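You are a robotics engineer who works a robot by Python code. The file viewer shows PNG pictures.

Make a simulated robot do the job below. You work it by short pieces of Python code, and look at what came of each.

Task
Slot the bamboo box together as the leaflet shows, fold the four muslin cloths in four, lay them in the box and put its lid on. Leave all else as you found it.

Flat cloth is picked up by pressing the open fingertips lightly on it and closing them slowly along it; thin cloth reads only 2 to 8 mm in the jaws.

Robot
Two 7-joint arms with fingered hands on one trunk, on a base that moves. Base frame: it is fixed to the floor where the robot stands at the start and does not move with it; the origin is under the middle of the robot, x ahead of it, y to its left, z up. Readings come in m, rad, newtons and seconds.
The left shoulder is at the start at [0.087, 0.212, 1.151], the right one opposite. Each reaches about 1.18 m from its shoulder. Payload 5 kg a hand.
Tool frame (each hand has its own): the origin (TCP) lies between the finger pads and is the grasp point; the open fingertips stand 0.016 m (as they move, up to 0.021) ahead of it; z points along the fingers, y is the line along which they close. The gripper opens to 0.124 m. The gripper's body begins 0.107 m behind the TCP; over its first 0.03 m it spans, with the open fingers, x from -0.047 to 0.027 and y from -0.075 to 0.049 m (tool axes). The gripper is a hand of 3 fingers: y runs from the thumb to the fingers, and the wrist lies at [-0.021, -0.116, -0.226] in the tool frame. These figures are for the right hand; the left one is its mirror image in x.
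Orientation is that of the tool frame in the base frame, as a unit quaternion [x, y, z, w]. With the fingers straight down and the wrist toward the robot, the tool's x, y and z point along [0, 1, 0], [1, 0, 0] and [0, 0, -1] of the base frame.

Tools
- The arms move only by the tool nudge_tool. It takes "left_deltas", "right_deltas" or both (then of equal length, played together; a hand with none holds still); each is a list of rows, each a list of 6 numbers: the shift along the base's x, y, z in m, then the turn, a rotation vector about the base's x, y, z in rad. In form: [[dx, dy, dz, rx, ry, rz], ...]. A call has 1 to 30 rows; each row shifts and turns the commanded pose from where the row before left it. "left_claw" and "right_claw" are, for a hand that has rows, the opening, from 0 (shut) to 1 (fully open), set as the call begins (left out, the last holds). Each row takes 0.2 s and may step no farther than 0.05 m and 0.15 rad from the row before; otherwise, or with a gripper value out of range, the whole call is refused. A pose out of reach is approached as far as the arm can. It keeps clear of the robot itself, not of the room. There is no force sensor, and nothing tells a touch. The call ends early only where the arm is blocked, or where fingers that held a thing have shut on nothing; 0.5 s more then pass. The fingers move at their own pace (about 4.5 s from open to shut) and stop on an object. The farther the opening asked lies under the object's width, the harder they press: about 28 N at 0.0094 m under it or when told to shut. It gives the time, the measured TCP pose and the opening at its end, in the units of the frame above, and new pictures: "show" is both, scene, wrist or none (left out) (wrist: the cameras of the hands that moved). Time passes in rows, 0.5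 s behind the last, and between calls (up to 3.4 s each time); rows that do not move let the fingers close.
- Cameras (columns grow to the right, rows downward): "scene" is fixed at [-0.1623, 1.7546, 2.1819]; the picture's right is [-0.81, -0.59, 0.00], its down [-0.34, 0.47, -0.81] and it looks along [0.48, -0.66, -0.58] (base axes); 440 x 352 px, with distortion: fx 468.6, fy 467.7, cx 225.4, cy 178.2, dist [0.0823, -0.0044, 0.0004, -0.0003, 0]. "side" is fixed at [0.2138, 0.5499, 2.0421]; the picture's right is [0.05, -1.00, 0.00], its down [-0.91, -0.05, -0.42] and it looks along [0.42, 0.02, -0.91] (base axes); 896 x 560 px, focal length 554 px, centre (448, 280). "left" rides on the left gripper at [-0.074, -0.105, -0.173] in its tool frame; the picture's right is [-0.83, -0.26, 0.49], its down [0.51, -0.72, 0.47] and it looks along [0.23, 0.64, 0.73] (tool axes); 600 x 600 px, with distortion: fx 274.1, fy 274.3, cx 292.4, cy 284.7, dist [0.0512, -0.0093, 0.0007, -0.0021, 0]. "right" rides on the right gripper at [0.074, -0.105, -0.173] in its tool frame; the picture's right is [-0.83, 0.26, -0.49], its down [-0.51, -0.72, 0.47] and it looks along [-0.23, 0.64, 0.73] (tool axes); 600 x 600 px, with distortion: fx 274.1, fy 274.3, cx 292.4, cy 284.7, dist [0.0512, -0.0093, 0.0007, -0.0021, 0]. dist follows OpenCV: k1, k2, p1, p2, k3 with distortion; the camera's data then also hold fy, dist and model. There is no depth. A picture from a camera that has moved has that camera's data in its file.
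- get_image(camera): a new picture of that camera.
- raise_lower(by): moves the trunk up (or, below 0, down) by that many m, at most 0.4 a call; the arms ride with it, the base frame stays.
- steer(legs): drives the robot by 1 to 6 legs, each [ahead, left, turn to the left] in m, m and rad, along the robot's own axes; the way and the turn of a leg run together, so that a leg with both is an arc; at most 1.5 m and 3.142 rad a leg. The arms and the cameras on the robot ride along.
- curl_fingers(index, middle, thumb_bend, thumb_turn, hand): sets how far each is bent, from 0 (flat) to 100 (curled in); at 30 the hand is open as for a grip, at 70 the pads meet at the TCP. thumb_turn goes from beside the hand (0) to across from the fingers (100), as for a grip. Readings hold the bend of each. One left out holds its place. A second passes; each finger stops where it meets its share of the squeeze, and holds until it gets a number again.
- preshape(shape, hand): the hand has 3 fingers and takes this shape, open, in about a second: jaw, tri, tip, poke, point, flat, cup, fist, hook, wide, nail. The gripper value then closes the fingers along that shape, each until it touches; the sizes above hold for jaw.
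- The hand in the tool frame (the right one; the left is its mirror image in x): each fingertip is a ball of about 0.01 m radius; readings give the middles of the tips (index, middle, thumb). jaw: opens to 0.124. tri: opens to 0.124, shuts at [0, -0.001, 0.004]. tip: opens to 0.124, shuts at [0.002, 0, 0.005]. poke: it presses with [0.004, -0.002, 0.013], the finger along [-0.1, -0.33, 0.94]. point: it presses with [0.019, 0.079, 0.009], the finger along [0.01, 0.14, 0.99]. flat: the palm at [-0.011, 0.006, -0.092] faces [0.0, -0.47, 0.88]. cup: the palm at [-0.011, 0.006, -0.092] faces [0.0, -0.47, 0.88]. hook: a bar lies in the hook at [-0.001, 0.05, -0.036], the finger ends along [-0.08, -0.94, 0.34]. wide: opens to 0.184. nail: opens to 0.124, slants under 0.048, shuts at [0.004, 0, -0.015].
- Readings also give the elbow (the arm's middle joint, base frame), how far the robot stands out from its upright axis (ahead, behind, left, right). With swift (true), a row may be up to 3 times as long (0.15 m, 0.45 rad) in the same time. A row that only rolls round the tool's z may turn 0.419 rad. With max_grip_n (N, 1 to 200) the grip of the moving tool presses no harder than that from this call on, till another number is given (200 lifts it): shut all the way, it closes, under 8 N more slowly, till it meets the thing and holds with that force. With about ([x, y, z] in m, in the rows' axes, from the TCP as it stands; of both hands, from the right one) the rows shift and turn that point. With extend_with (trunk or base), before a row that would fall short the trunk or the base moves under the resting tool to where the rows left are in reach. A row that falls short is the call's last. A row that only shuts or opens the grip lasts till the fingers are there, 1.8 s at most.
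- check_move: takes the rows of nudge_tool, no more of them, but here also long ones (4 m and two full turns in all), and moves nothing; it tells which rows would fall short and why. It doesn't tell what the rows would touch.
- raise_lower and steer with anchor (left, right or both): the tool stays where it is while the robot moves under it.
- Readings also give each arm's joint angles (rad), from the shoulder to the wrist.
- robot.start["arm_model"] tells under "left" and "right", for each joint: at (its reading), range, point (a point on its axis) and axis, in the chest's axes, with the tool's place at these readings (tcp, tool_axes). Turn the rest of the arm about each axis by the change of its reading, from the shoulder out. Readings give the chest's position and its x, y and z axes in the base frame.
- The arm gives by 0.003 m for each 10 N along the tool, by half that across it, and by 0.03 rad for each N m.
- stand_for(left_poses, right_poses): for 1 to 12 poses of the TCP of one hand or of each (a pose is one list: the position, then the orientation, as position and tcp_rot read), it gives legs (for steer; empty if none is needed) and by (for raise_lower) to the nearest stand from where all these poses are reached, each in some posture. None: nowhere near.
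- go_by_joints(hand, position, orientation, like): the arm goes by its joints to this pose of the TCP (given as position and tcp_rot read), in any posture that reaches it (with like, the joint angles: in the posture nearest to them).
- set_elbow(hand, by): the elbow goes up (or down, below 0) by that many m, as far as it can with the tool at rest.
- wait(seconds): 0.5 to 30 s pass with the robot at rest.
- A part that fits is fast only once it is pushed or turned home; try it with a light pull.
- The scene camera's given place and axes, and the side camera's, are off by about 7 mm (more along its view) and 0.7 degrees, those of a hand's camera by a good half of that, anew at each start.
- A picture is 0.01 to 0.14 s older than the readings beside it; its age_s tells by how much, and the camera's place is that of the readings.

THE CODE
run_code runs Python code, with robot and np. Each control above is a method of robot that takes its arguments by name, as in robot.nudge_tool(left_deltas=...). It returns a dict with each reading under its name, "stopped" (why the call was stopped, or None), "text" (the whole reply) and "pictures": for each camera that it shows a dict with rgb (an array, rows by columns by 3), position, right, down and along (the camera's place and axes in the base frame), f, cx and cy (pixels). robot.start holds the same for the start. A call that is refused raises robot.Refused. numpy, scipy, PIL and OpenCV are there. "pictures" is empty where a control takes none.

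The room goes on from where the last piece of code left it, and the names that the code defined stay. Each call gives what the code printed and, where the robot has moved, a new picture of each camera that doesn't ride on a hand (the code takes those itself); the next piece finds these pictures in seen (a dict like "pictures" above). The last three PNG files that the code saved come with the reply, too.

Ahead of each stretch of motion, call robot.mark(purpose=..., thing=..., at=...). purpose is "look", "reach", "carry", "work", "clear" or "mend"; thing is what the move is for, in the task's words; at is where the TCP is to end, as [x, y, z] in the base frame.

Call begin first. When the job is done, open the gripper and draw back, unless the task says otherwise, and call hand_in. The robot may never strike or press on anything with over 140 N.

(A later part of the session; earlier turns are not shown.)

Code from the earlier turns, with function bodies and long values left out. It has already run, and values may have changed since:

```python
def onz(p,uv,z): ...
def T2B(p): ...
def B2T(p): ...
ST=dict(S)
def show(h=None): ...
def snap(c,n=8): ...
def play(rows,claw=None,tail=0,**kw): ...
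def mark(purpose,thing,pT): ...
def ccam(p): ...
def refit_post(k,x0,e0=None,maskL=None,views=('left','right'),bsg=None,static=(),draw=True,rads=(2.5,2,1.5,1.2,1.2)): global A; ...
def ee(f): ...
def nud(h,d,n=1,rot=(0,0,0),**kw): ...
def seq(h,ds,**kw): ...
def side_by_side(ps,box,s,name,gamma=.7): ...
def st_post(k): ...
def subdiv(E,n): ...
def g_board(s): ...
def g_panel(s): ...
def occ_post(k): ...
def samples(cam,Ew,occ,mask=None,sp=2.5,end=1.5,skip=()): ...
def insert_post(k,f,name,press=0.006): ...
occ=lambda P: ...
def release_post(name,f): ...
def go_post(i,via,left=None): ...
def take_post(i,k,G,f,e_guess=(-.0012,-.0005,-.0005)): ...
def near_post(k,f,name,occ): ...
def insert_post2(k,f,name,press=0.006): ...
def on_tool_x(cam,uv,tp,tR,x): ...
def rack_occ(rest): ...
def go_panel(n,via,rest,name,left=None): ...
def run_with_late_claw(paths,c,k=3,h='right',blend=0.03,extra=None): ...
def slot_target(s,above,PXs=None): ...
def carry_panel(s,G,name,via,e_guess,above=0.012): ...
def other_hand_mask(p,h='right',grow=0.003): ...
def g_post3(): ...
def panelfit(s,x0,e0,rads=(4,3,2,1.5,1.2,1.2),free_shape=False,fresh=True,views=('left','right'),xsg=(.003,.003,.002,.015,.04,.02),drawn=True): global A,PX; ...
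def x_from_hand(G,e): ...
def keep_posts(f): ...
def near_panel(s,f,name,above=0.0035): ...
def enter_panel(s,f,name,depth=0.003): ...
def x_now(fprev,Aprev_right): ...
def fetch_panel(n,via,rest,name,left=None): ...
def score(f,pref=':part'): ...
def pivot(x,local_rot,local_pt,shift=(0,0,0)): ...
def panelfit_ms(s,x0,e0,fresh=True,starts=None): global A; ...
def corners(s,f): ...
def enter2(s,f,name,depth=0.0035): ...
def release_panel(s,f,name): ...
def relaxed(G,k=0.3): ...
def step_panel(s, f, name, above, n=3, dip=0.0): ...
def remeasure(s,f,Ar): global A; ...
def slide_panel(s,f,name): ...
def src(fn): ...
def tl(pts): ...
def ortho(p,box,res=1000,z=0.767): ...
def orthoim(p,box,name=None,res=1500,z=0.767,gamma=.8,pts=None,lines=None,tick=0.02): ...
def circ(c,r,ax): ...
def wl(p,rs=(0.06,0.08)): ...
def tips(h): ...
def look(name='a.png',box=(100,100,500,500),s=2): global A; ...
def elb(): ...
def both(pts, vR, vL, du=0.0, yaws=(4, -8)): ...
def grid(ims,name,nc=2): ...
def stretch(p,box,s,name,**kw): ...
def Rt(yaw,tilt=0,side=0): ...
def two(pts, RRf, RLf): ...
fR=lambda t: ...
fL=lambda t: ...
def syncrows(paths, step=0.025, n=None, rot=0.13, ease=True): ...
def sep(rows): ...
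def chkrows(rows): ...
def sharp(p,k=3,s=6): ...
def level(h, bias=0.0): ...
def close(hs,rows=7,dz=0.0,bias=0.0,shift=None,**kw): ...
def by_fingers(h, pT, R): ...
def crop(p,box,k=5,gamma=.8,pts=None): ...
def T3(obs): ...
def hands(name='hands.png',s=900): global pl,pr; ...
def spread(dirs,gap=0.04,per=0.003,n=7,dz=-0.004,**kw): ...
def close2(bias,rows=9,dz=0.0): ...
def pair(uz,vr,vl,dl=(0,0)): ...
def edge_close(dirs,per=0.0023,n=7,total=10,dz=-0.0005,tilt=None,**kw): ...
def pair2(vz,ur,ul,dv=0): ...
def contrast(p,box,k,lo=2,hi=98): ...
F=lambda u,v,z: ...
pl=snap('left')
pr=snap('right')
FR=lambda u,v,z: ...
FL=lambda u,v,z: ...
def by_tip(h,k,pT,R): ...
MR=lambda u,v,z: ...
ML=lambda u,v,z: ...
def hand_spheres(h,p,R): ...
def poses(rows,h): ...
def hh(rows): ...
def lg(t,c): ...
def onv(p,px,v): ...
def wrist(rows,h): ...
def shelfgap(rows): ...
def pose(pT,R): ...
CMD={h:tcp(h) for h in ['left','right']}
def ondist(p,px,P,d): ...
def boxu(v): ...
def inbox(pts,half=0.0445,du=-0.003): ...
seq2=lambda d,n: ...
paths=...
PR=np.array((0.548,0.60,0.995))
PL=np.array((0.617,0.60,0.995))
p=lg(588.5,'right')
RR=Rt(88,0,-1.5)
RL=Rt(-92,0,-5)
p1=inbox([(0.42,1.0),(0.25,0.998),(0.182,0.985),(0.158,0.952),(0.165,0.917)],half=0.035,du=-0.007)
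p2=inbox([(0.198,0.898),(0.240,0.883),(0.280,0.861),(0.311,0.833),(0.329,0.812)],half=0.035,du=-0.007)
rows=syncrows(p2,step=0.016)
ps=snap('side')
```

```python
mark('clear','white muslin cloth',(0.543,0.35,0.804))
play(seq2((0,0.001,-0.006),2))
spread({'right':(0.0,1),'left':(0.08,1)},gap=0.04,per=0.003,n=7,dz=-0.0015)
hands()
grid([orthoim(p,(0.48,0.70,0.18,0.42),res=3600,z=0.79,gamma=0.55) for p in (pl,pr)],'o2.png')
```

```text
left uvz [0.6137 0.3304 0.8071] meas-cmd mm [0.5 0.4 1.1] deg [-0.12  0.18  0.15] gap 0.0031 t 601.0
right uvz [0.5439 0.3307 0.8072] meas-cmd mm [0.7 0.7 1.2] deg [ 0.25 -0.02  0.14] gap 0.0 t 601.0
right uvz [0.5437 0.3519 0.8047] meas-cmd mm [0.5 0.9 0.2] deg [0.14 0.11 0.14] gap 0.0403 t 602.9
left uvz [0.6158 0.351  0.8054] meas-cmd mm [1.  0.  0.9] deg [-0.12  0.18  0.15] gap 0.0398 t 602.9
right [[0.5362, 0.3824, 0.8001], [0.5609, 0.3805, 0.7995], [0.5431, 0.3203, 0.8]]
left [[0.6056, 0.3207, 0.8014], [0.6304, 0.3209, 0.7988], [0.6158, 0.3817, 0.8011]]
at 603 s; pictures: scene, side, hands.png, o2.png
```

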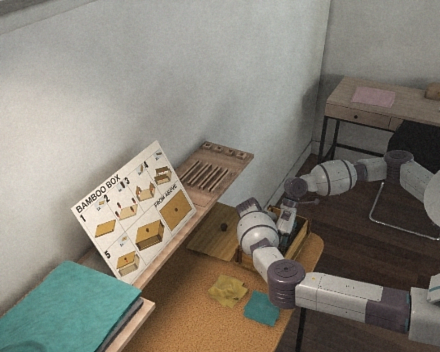

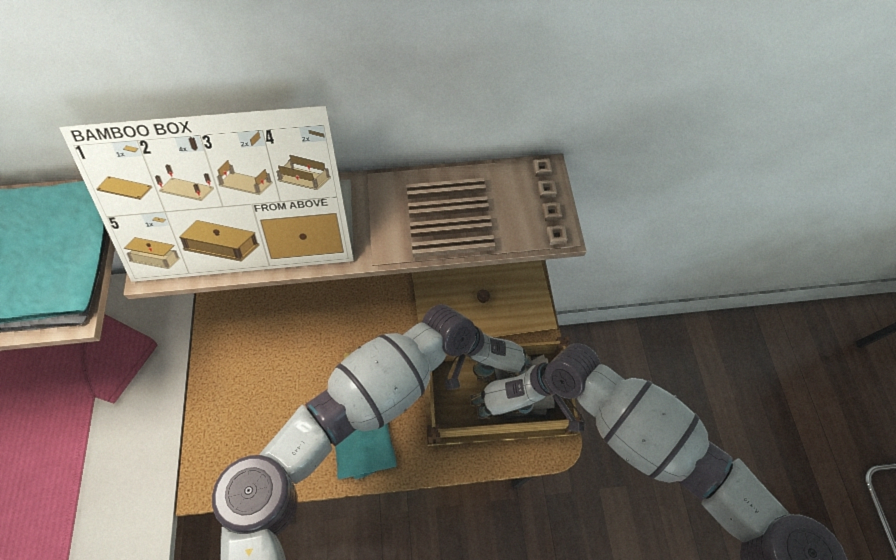

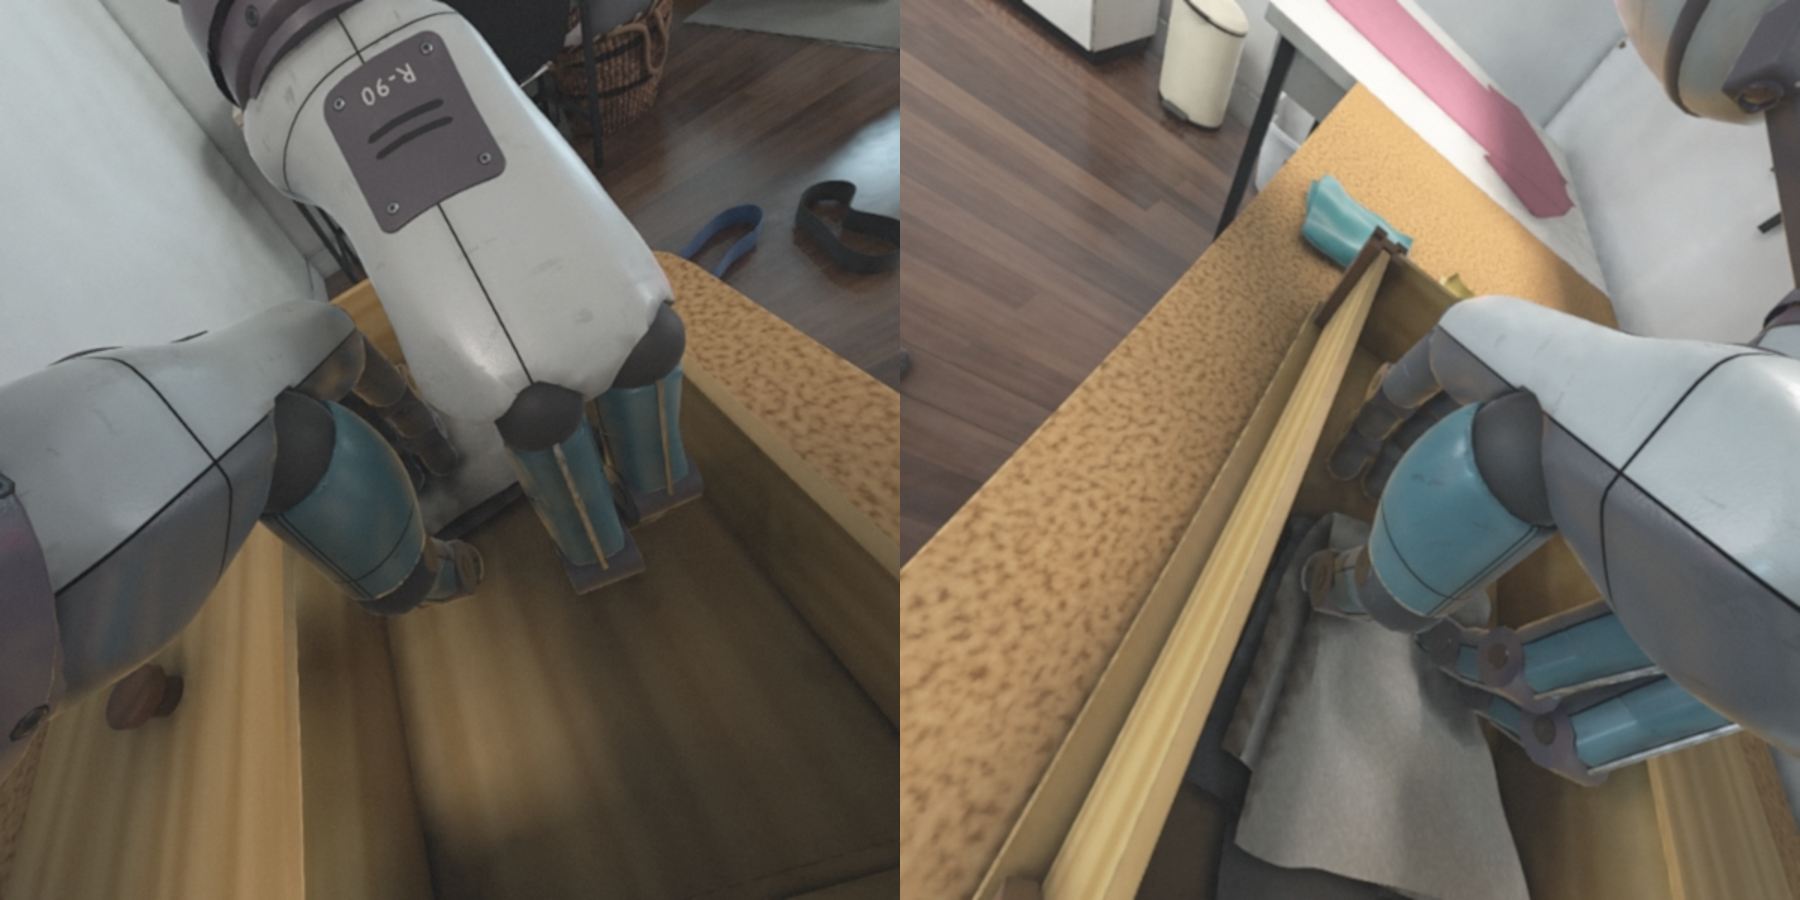

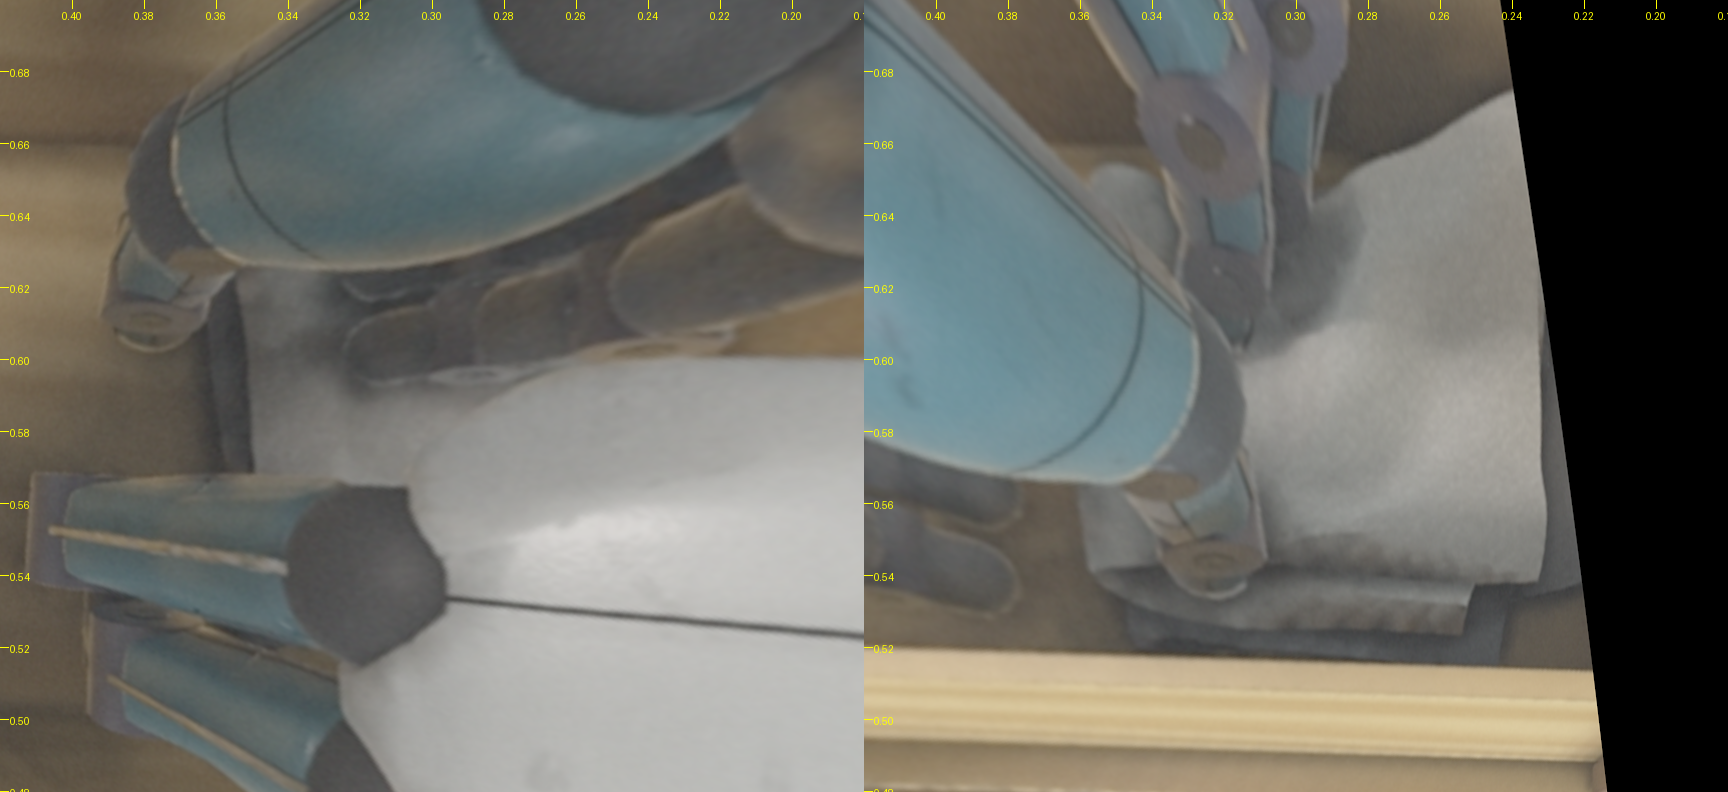

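```python
pr0=B2T(CMD['right'][0]); pl0=B2T(CMD['left'][0])
R0,L0=RR,RL; RR=Rt(90,4,-2); RL=Rt(-90,-2,-0.5)
paths={'right':[(pr0+[0,0.003,0.035],R0),((0.545,0.385,0.885),R0),((0.568,0.48,0.905),RR),((0.598,0.585,0.885),RR),((0.608,0.622,0.842),RR)],
       'left':[(pl0+[0,0.003,0.035],L0),((0.618,0.385,0.885),L0),((0.645,0.48,0.905),RL),((0.676,0.585,0.885),RL),((0.686,0.622,0.842),RL)]}
rows=syncrows(paths,step=0.035); print(hh(rows).min(),shelfgap(rows)); assert chkrows(rows)
mark('reach','yellow muslin cloth',(0.608,0.622,0.842))
play(rows,claw={'left':0.042/0.124,'right':0.042/0.124}); elb(); ps=snap('side'); hands()
grid([orthoim(p,(0.56,0.76,0.56,0.76),res=4400,z=0.772) for p in (pl,pr)],'o2.png')
```

```text
0.018 {'right': [np.float64(0.098), np.float64(0.524)], 'left': [np.float64(0.01), np.float64(0.281)]}
12 rows ok
right uvz [0.6087 0.6221 0.8421] meas-cmd mm [0.7 0.1 0.1] deg [-0.13 -0.03 -0.18] gap 0.0418 t 606.4
left uvz [0.6866 0.622  0.8424] meas-cmd mm [0.6 0.  0.4] deg [0.01 0.14 0.08] gap 0.0421 t 606.4
elbows [0.3404 0.97   1.1161] [0.3432 0.1469 1.073 ]
at 606 s; pictures: scene, side, hands.png, o2.png
```

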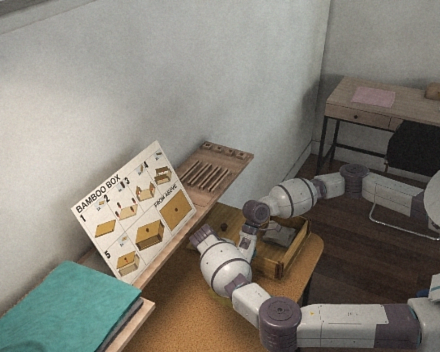

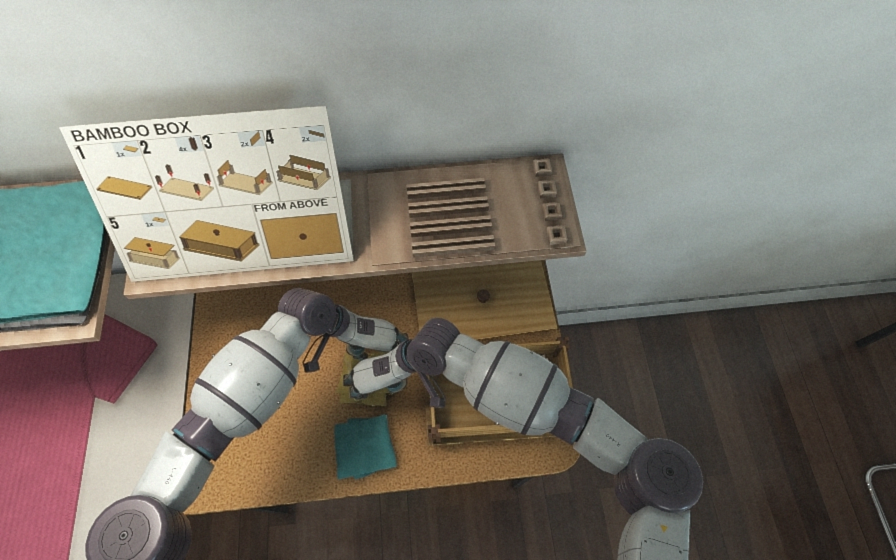

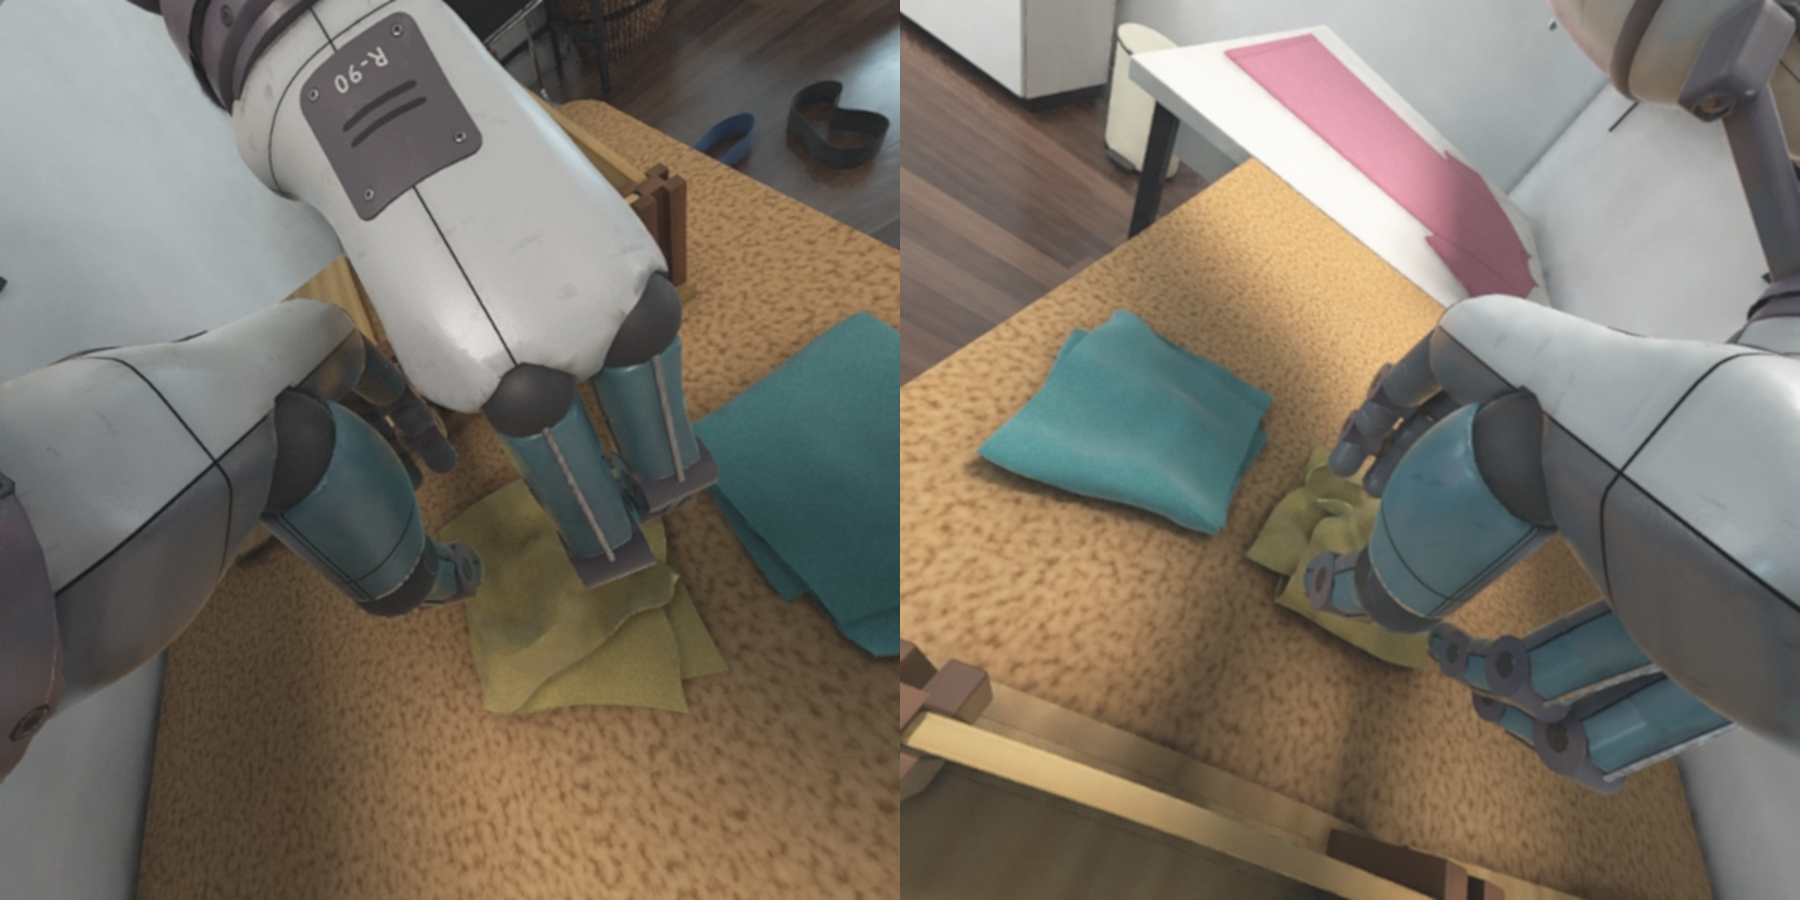

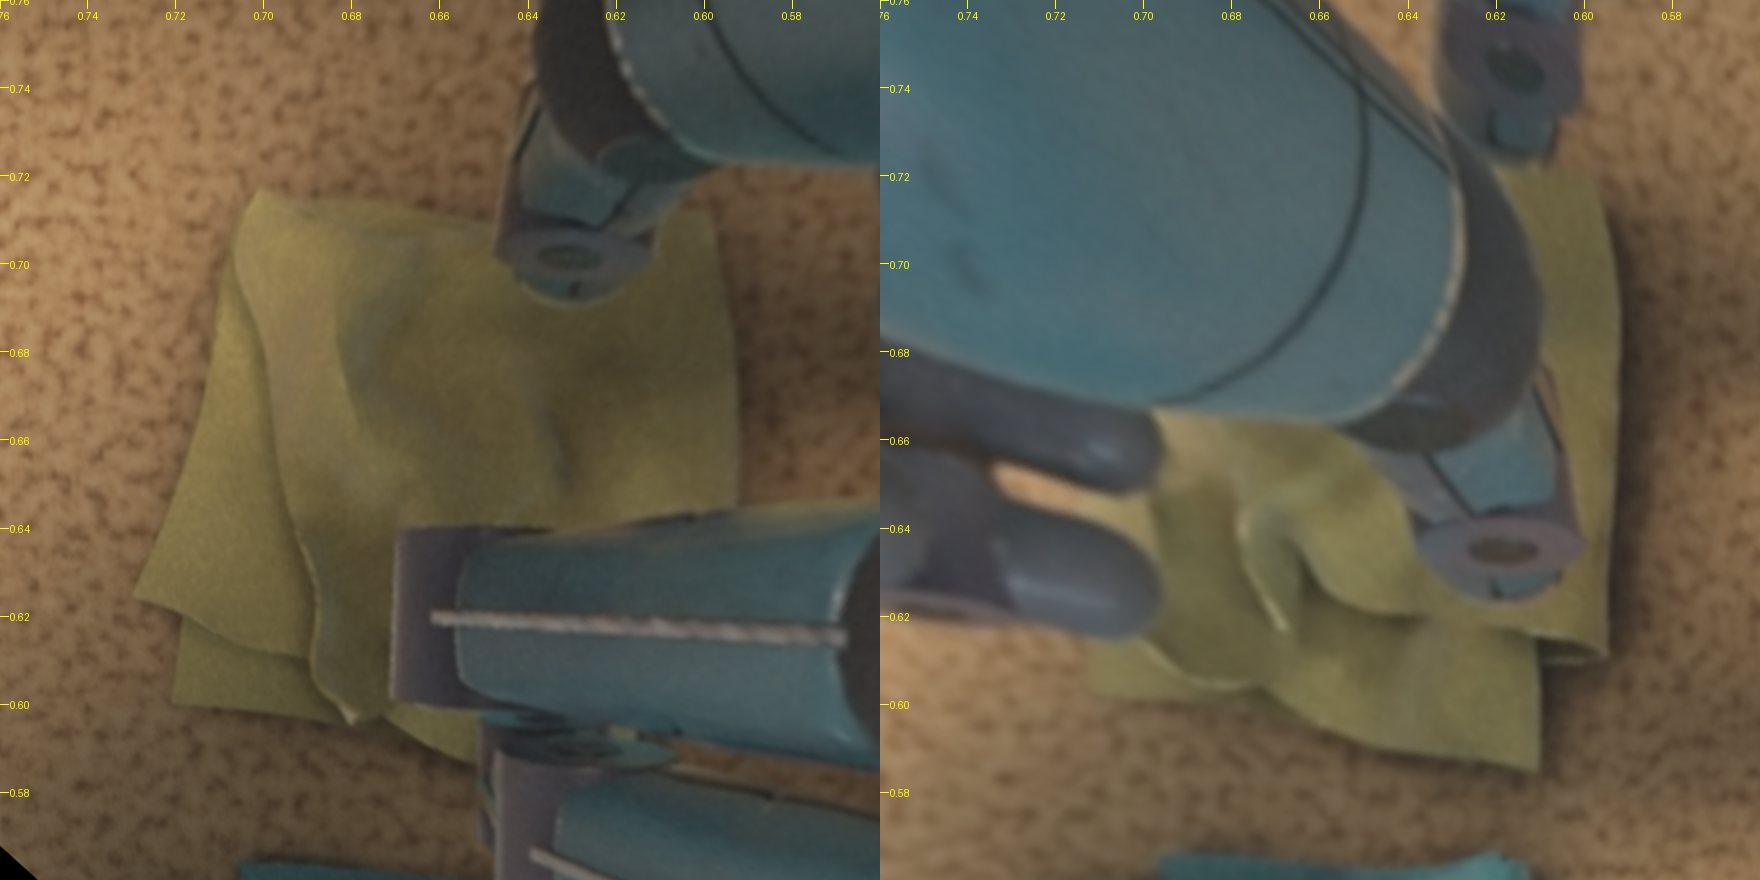

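```python
RR=Rt(90,4.2,-3.5); RL=Rt(-90,-2.2,-1)
paths={'right':[((0.612,0.616,0.805),RR),((0.613,0.615,0.791),RR),((0.613,0.615,0.7783),RR)],
       'left':[((0.688,0.615,0.805),RL),((0.6895,0.614,0.791),RL),((0.6895,0.614,0.7773),RL)]}
rows=syncrows(paths,step=0.014); print(hh(rows).min(),shelfgap(rows)); assert chkrows(rows)
mark('reach','yellow muslin cloth',(0.613,0.615,0.7783))
play(rows); print(tips('right'),tips('left')); hands()
grid([crop(pl,(230,240,430,440),k=4),crop(pr,(200,250,400,450),k=4)],'c.png')
```

```text
0.019 {'right': [np.float64(0.099), np.float64(0.525)], 'left': [np.float64(0.01), np.float64(0.283)]}
7 rows ok
right uvz [0.6135 0.6151 0.7821] meas-cmd mm [0.5 0.1 3.8] deg [ 0.01  0.06 -0.11] gap 0.0421 t 608.2
left uvz [0.6898 0.6139 0.7793] meas-cmd mm [ 0.3 -0.1  2. ] deg [ 0.17 -0.16  0.08] gap 0.0423 t 608.2
[[0.6054 0.6464 0.7795]
 [0.6301 0.6445 0.7795]
 [0.6145 0.5835 0.7761]] [[0.6809 0.5844 0.7741]
 [0.7062 0.583  0.7722]
 [0.6899 0.6462 0.777 ]]
at 608 s; pictures: scene, side, hands.png, c.png
```

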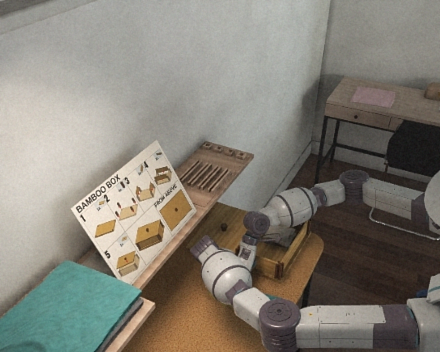

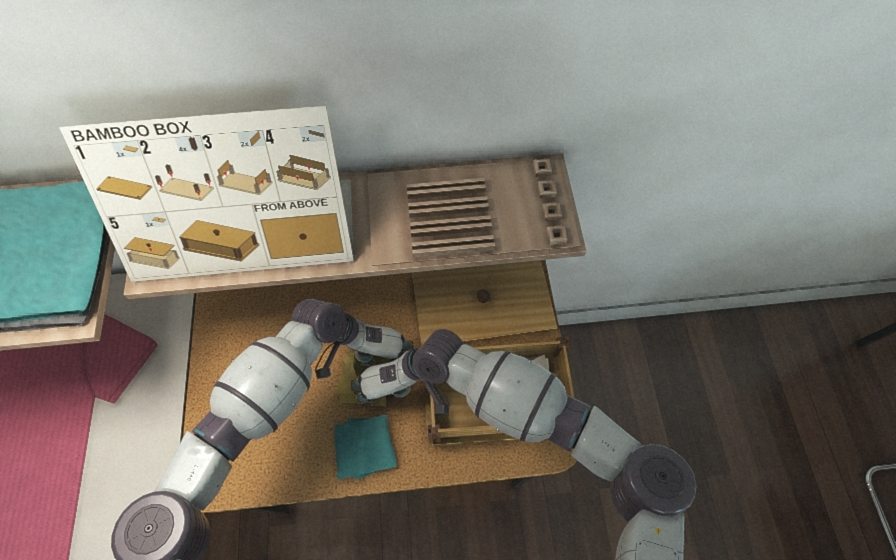

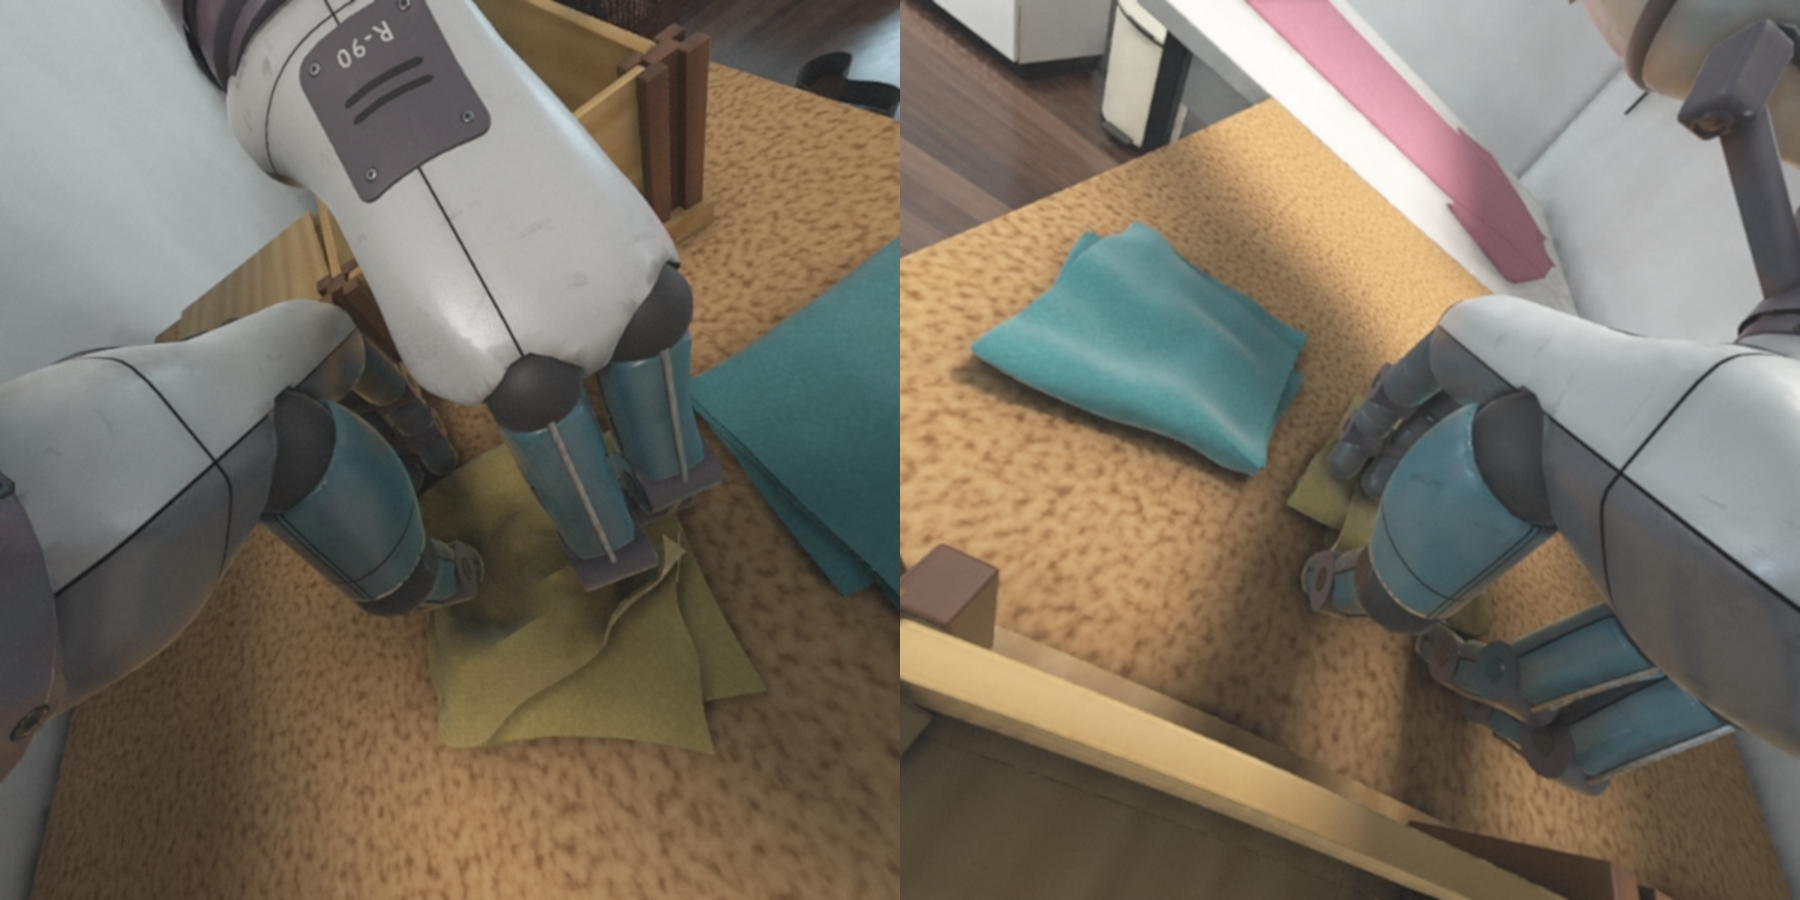

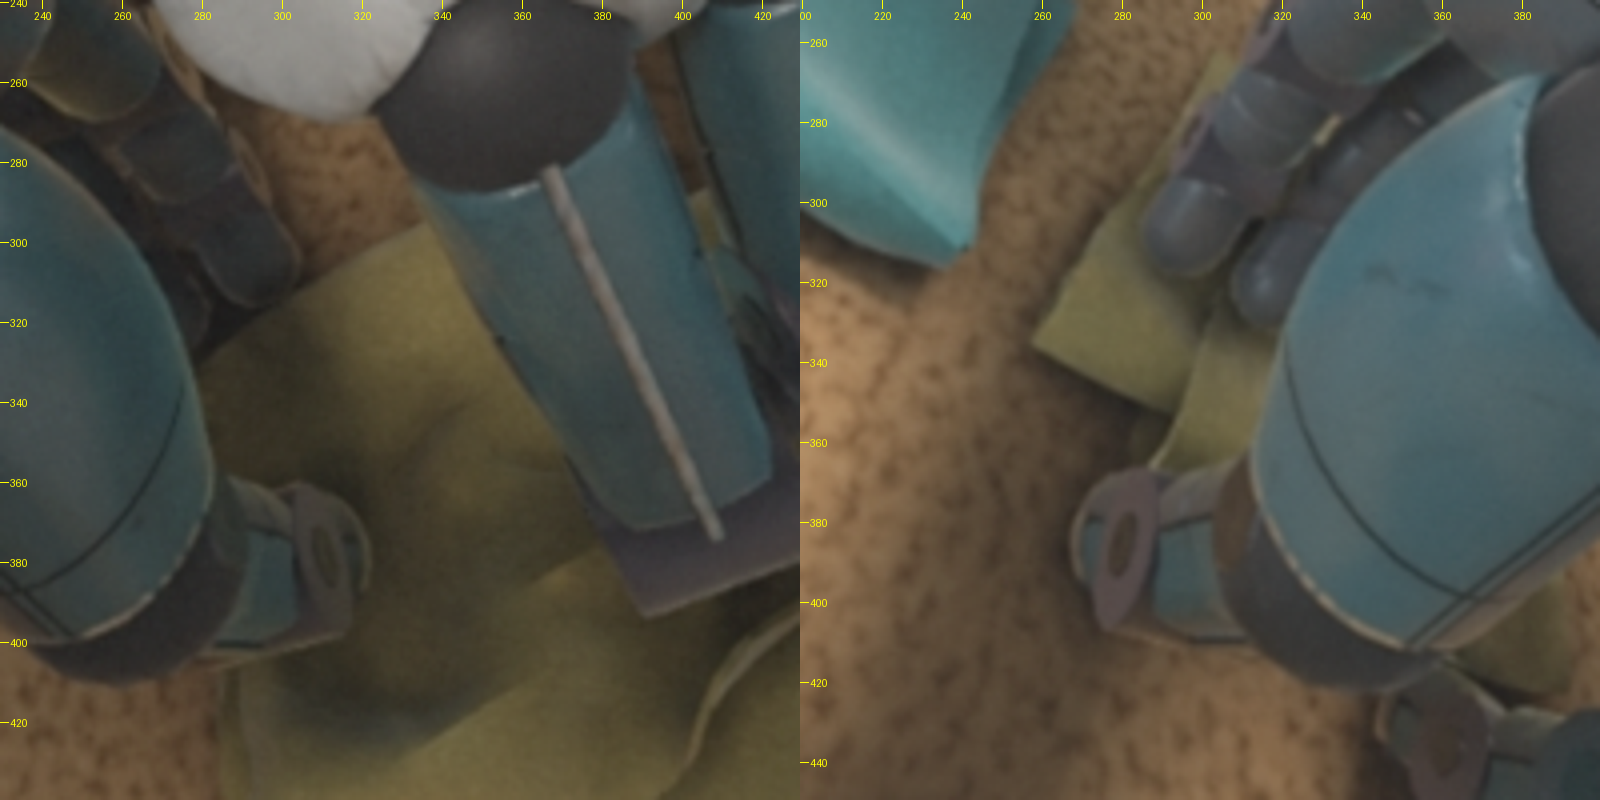

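```python
import inspect
show()
hands()
```

```text
left uvz [0.6898 0.6139 0.7793] gap 0.0423 q [ 1.99  0.48 -1.62  1.12  2.05 -1.09 -1.1 ] bend [57.0, 56.0, 57.0, 100.0]
right uvz [0.6135 0.6151 0.7821] gap 0.0421 q [ 1.88  0.48 -1.5   1.43  1.81 -0.9  -0.82] bend [56.0, 57.0, 57.0, 100.0]
t 608.2 stopped None base [-0.2622, 0.5153, 0.158] chest [-0.1942, 0.5253, 1.1643]
at 608 s; pictures: hands.png
```

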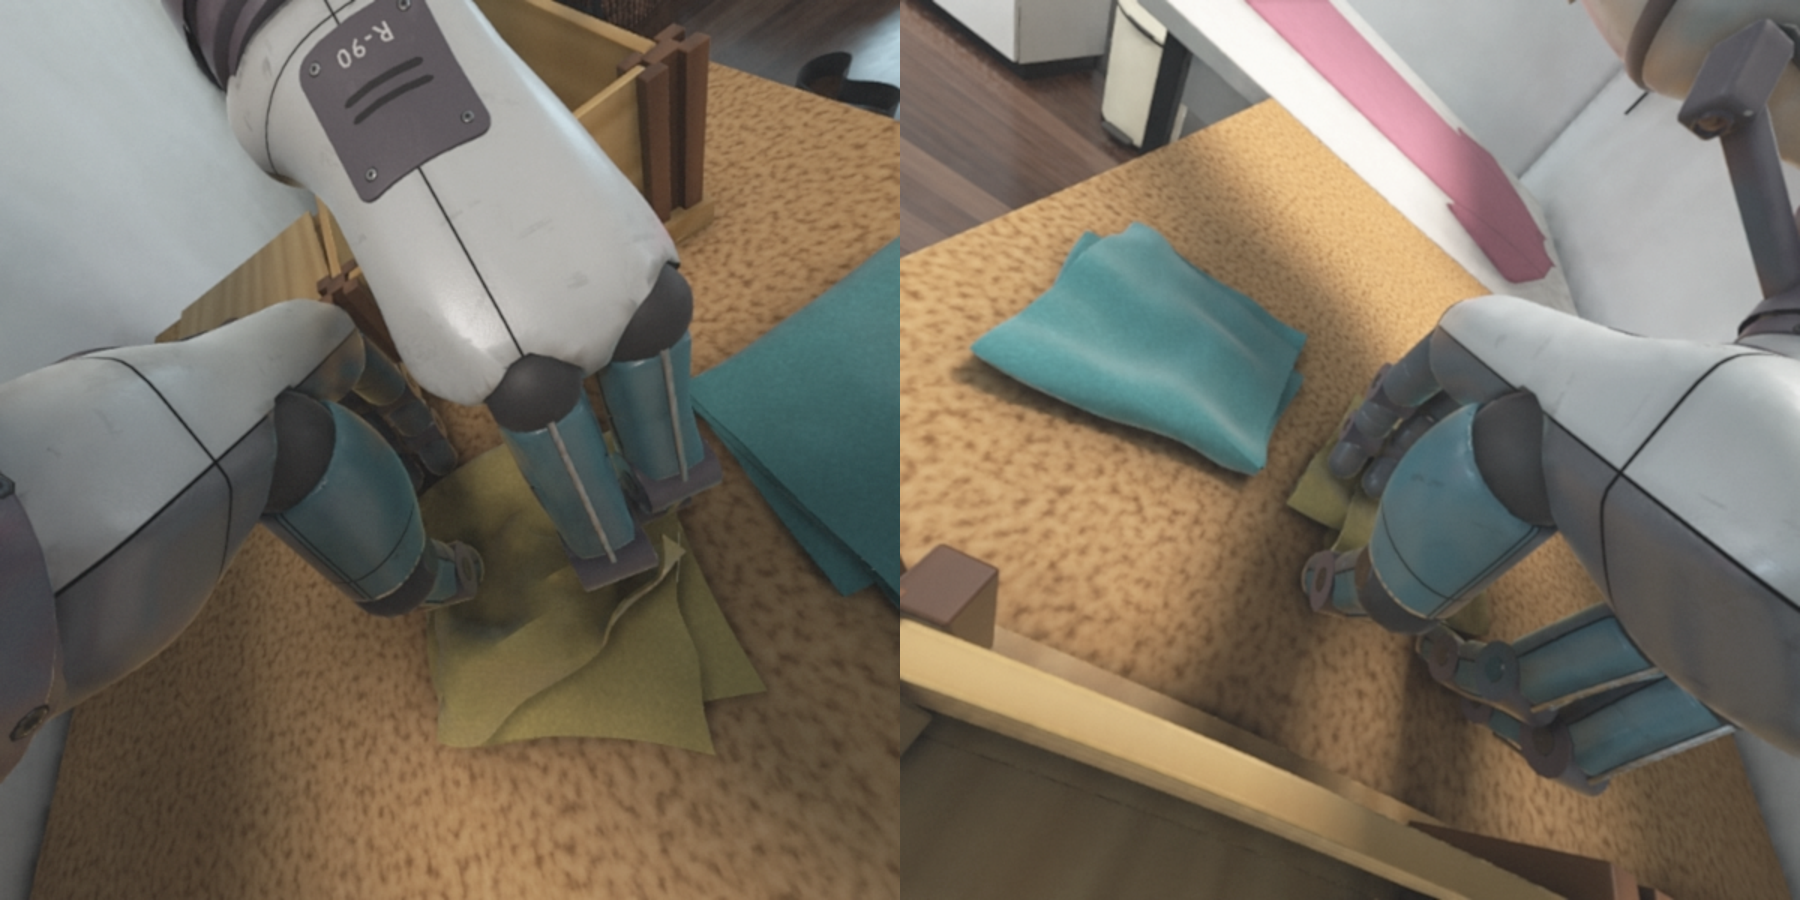

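```python
mark('reach','yellow muslin cloth',(0.613,0.631,0.778))
edge_close({'right':(0,1),'left':(0,1)},per=0.0023,n=7,total=10,dz=-0.0003)
print(CMD['right'][0],B2T(CMD['right'][0]),B2T(CMD['left'][0]))
rows=seq2((-0.018,0.012,0.05),5)
print(hh(rows),shelfgap(rows))
hands()
```

```text
right uvz [0.6139 0.6303 0.7827] meas-cmd mm [ 0.9 -0.8  4.7] deg [-0.12 -0.16 -0.13] gap 0.0 t 610.7
left uvz [0.6889 0.6301 0.7799] meas-cmd mm [-0.6 -0.   2.9] deg [ 0.28 -0.17  0.07] gap 0.0 t 610.7
right [[0.6059, 0.6348, 0.7778], [0.6302, 0.6339, 0.7776], [0.6153, 0.6147, 0.7761]] [70.0, 71.0, 70.0, 100.0]
left [[0.6839, 0.6216, 0.7733], [0.704, 0.6257, 0.7747], [0.6898, 0.6453, 0.7775]] [69.0, 71.0, 67.0, 100.0]
[0.5042 0.721  0.778 ] [0.613  0.6311 0.778 ] [0.6895 0.6301 0.777 ]
[0.022 0.022 0.022 0.022 0.022] {'left': [np.float64(0.022), np.float64(0.264)], 'right': [np.float64(0.115), np.float64(0.507)]}
at 611 s; pictures: scene, side, hands.png
```

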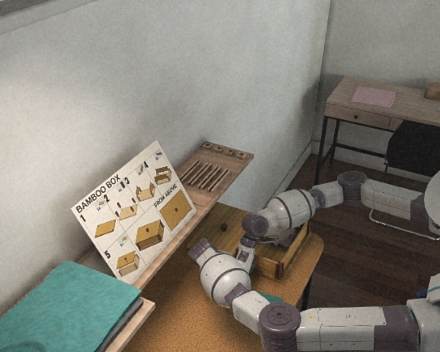

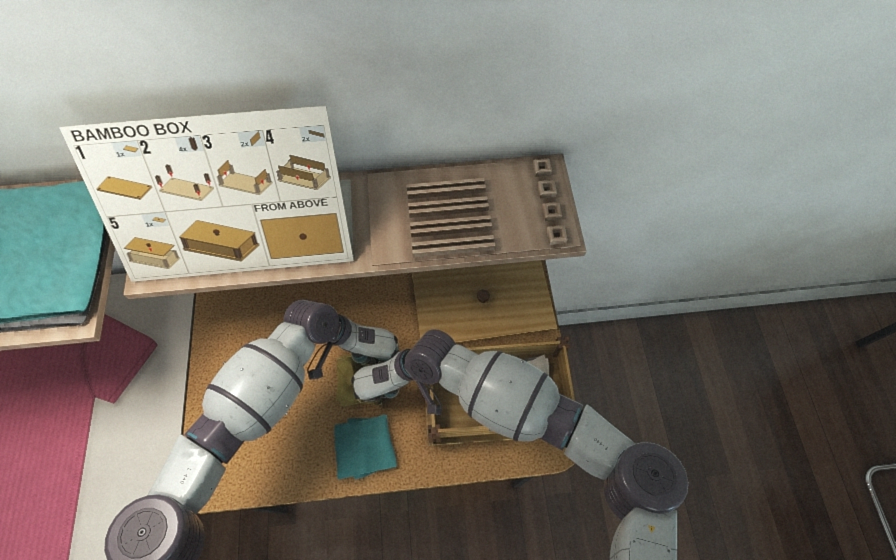

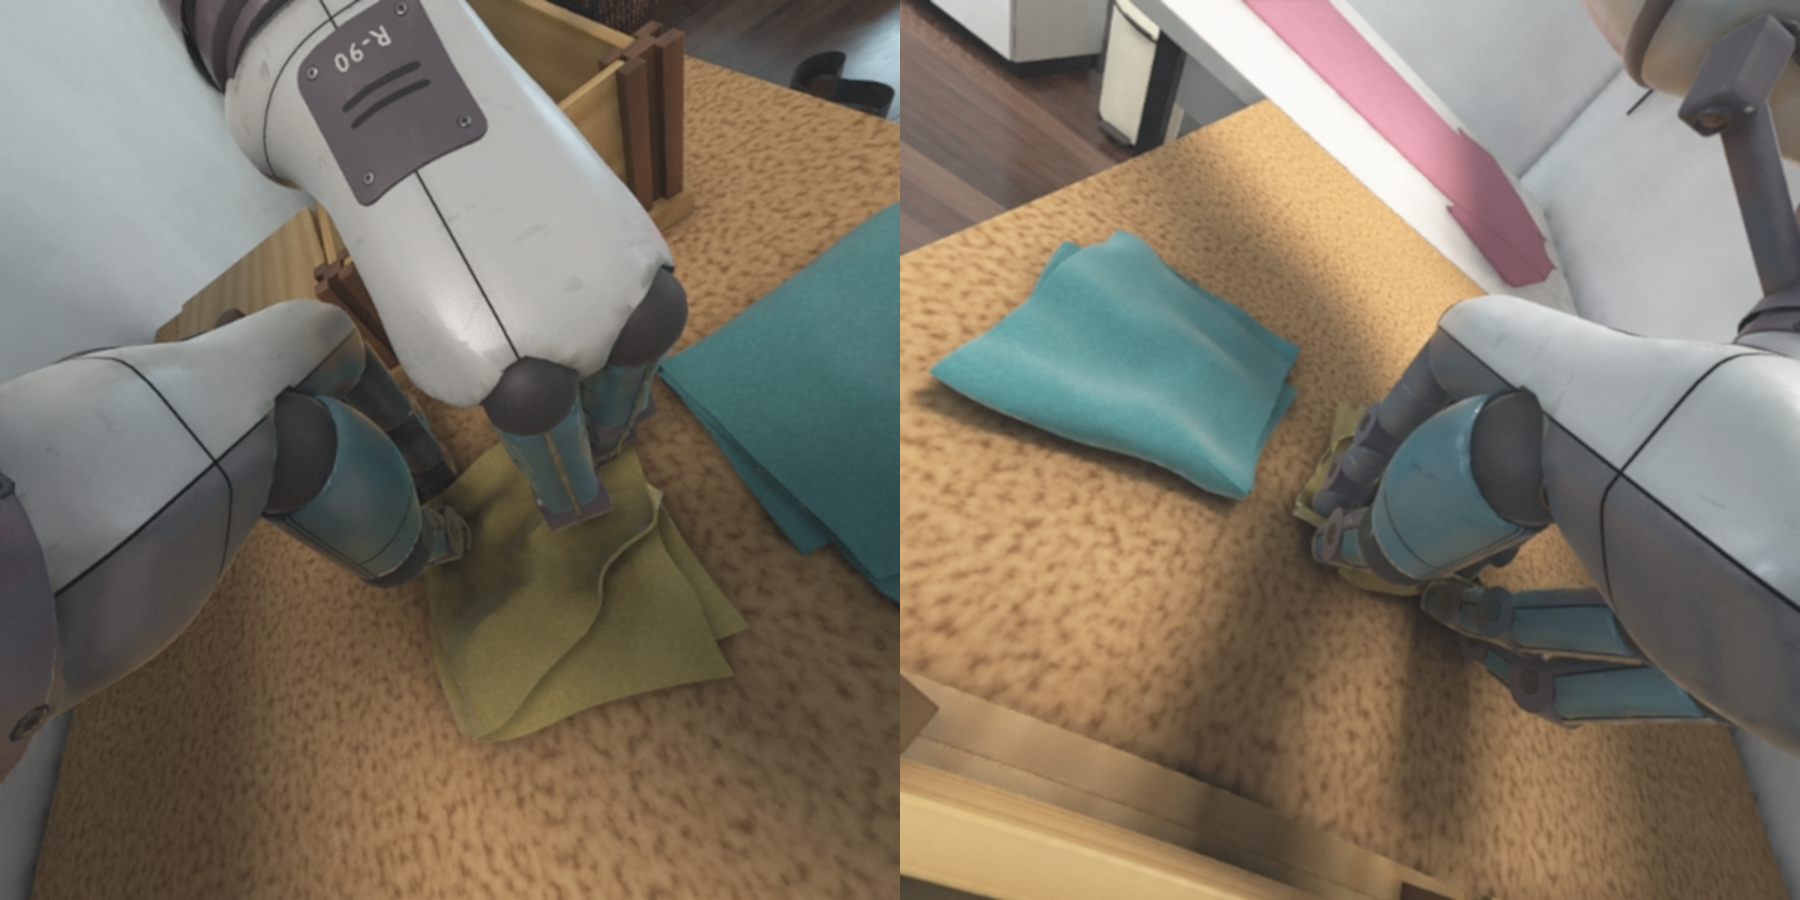

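```python
mark('carry','yellow muslin cloth',(0.55,0.385,0.803))
rows={h:np.array([np.r_[T2B(np.array(d)),0,0,0] for d in [(0,0.001,0.006),(-0.001,0.003,0.012),(-0.004,0.004,0.014),(-0.005,0.004,0.014),(-0.004,0.002,0.009)]]) for h in CMD}
print(hh(rows),shelfgap(rows))
play(rows)
for h in CMD: print(h,tips(h).round(4).tolist(),ST[h+'_bend'])
hands()
```

```text
[0.022 0.022 0.022 0.022 0.022] {'left': [np.float64(0.017), np.float64(0.261)], 'right': [np.float64(0.109), np.float64(0.504)]}
left uvz [0.6745 0.6444 0.8319] meas-cmd mm [-1.   0.3 -0.1] deg [ 0.17 -0.16  0.19] gap 0.0 t 612.4
right uvz [0.599  0.6458 0.8341] meas-cmd mm [-0.   0.7  1.1] deg [ 0.11 -0.07  0.11] gap 0.0 t 612.4
left [[0.6669, 0.6385, 0.8266], [0.6897, 0.6401, 0.8267], [0.6741, 0.6586, 0.8298]] [70.0, 71.0, 67.0, 100.0]
right [[0.5922, 0.6493, 0.8291], [0.6145, 0.6486, 0.8307], [0.6005, 0.6315, 0.8278]] [70.0, 71.0, 70.0, 100.0]
at 612 s; pictures: scene, side, hands.png
```

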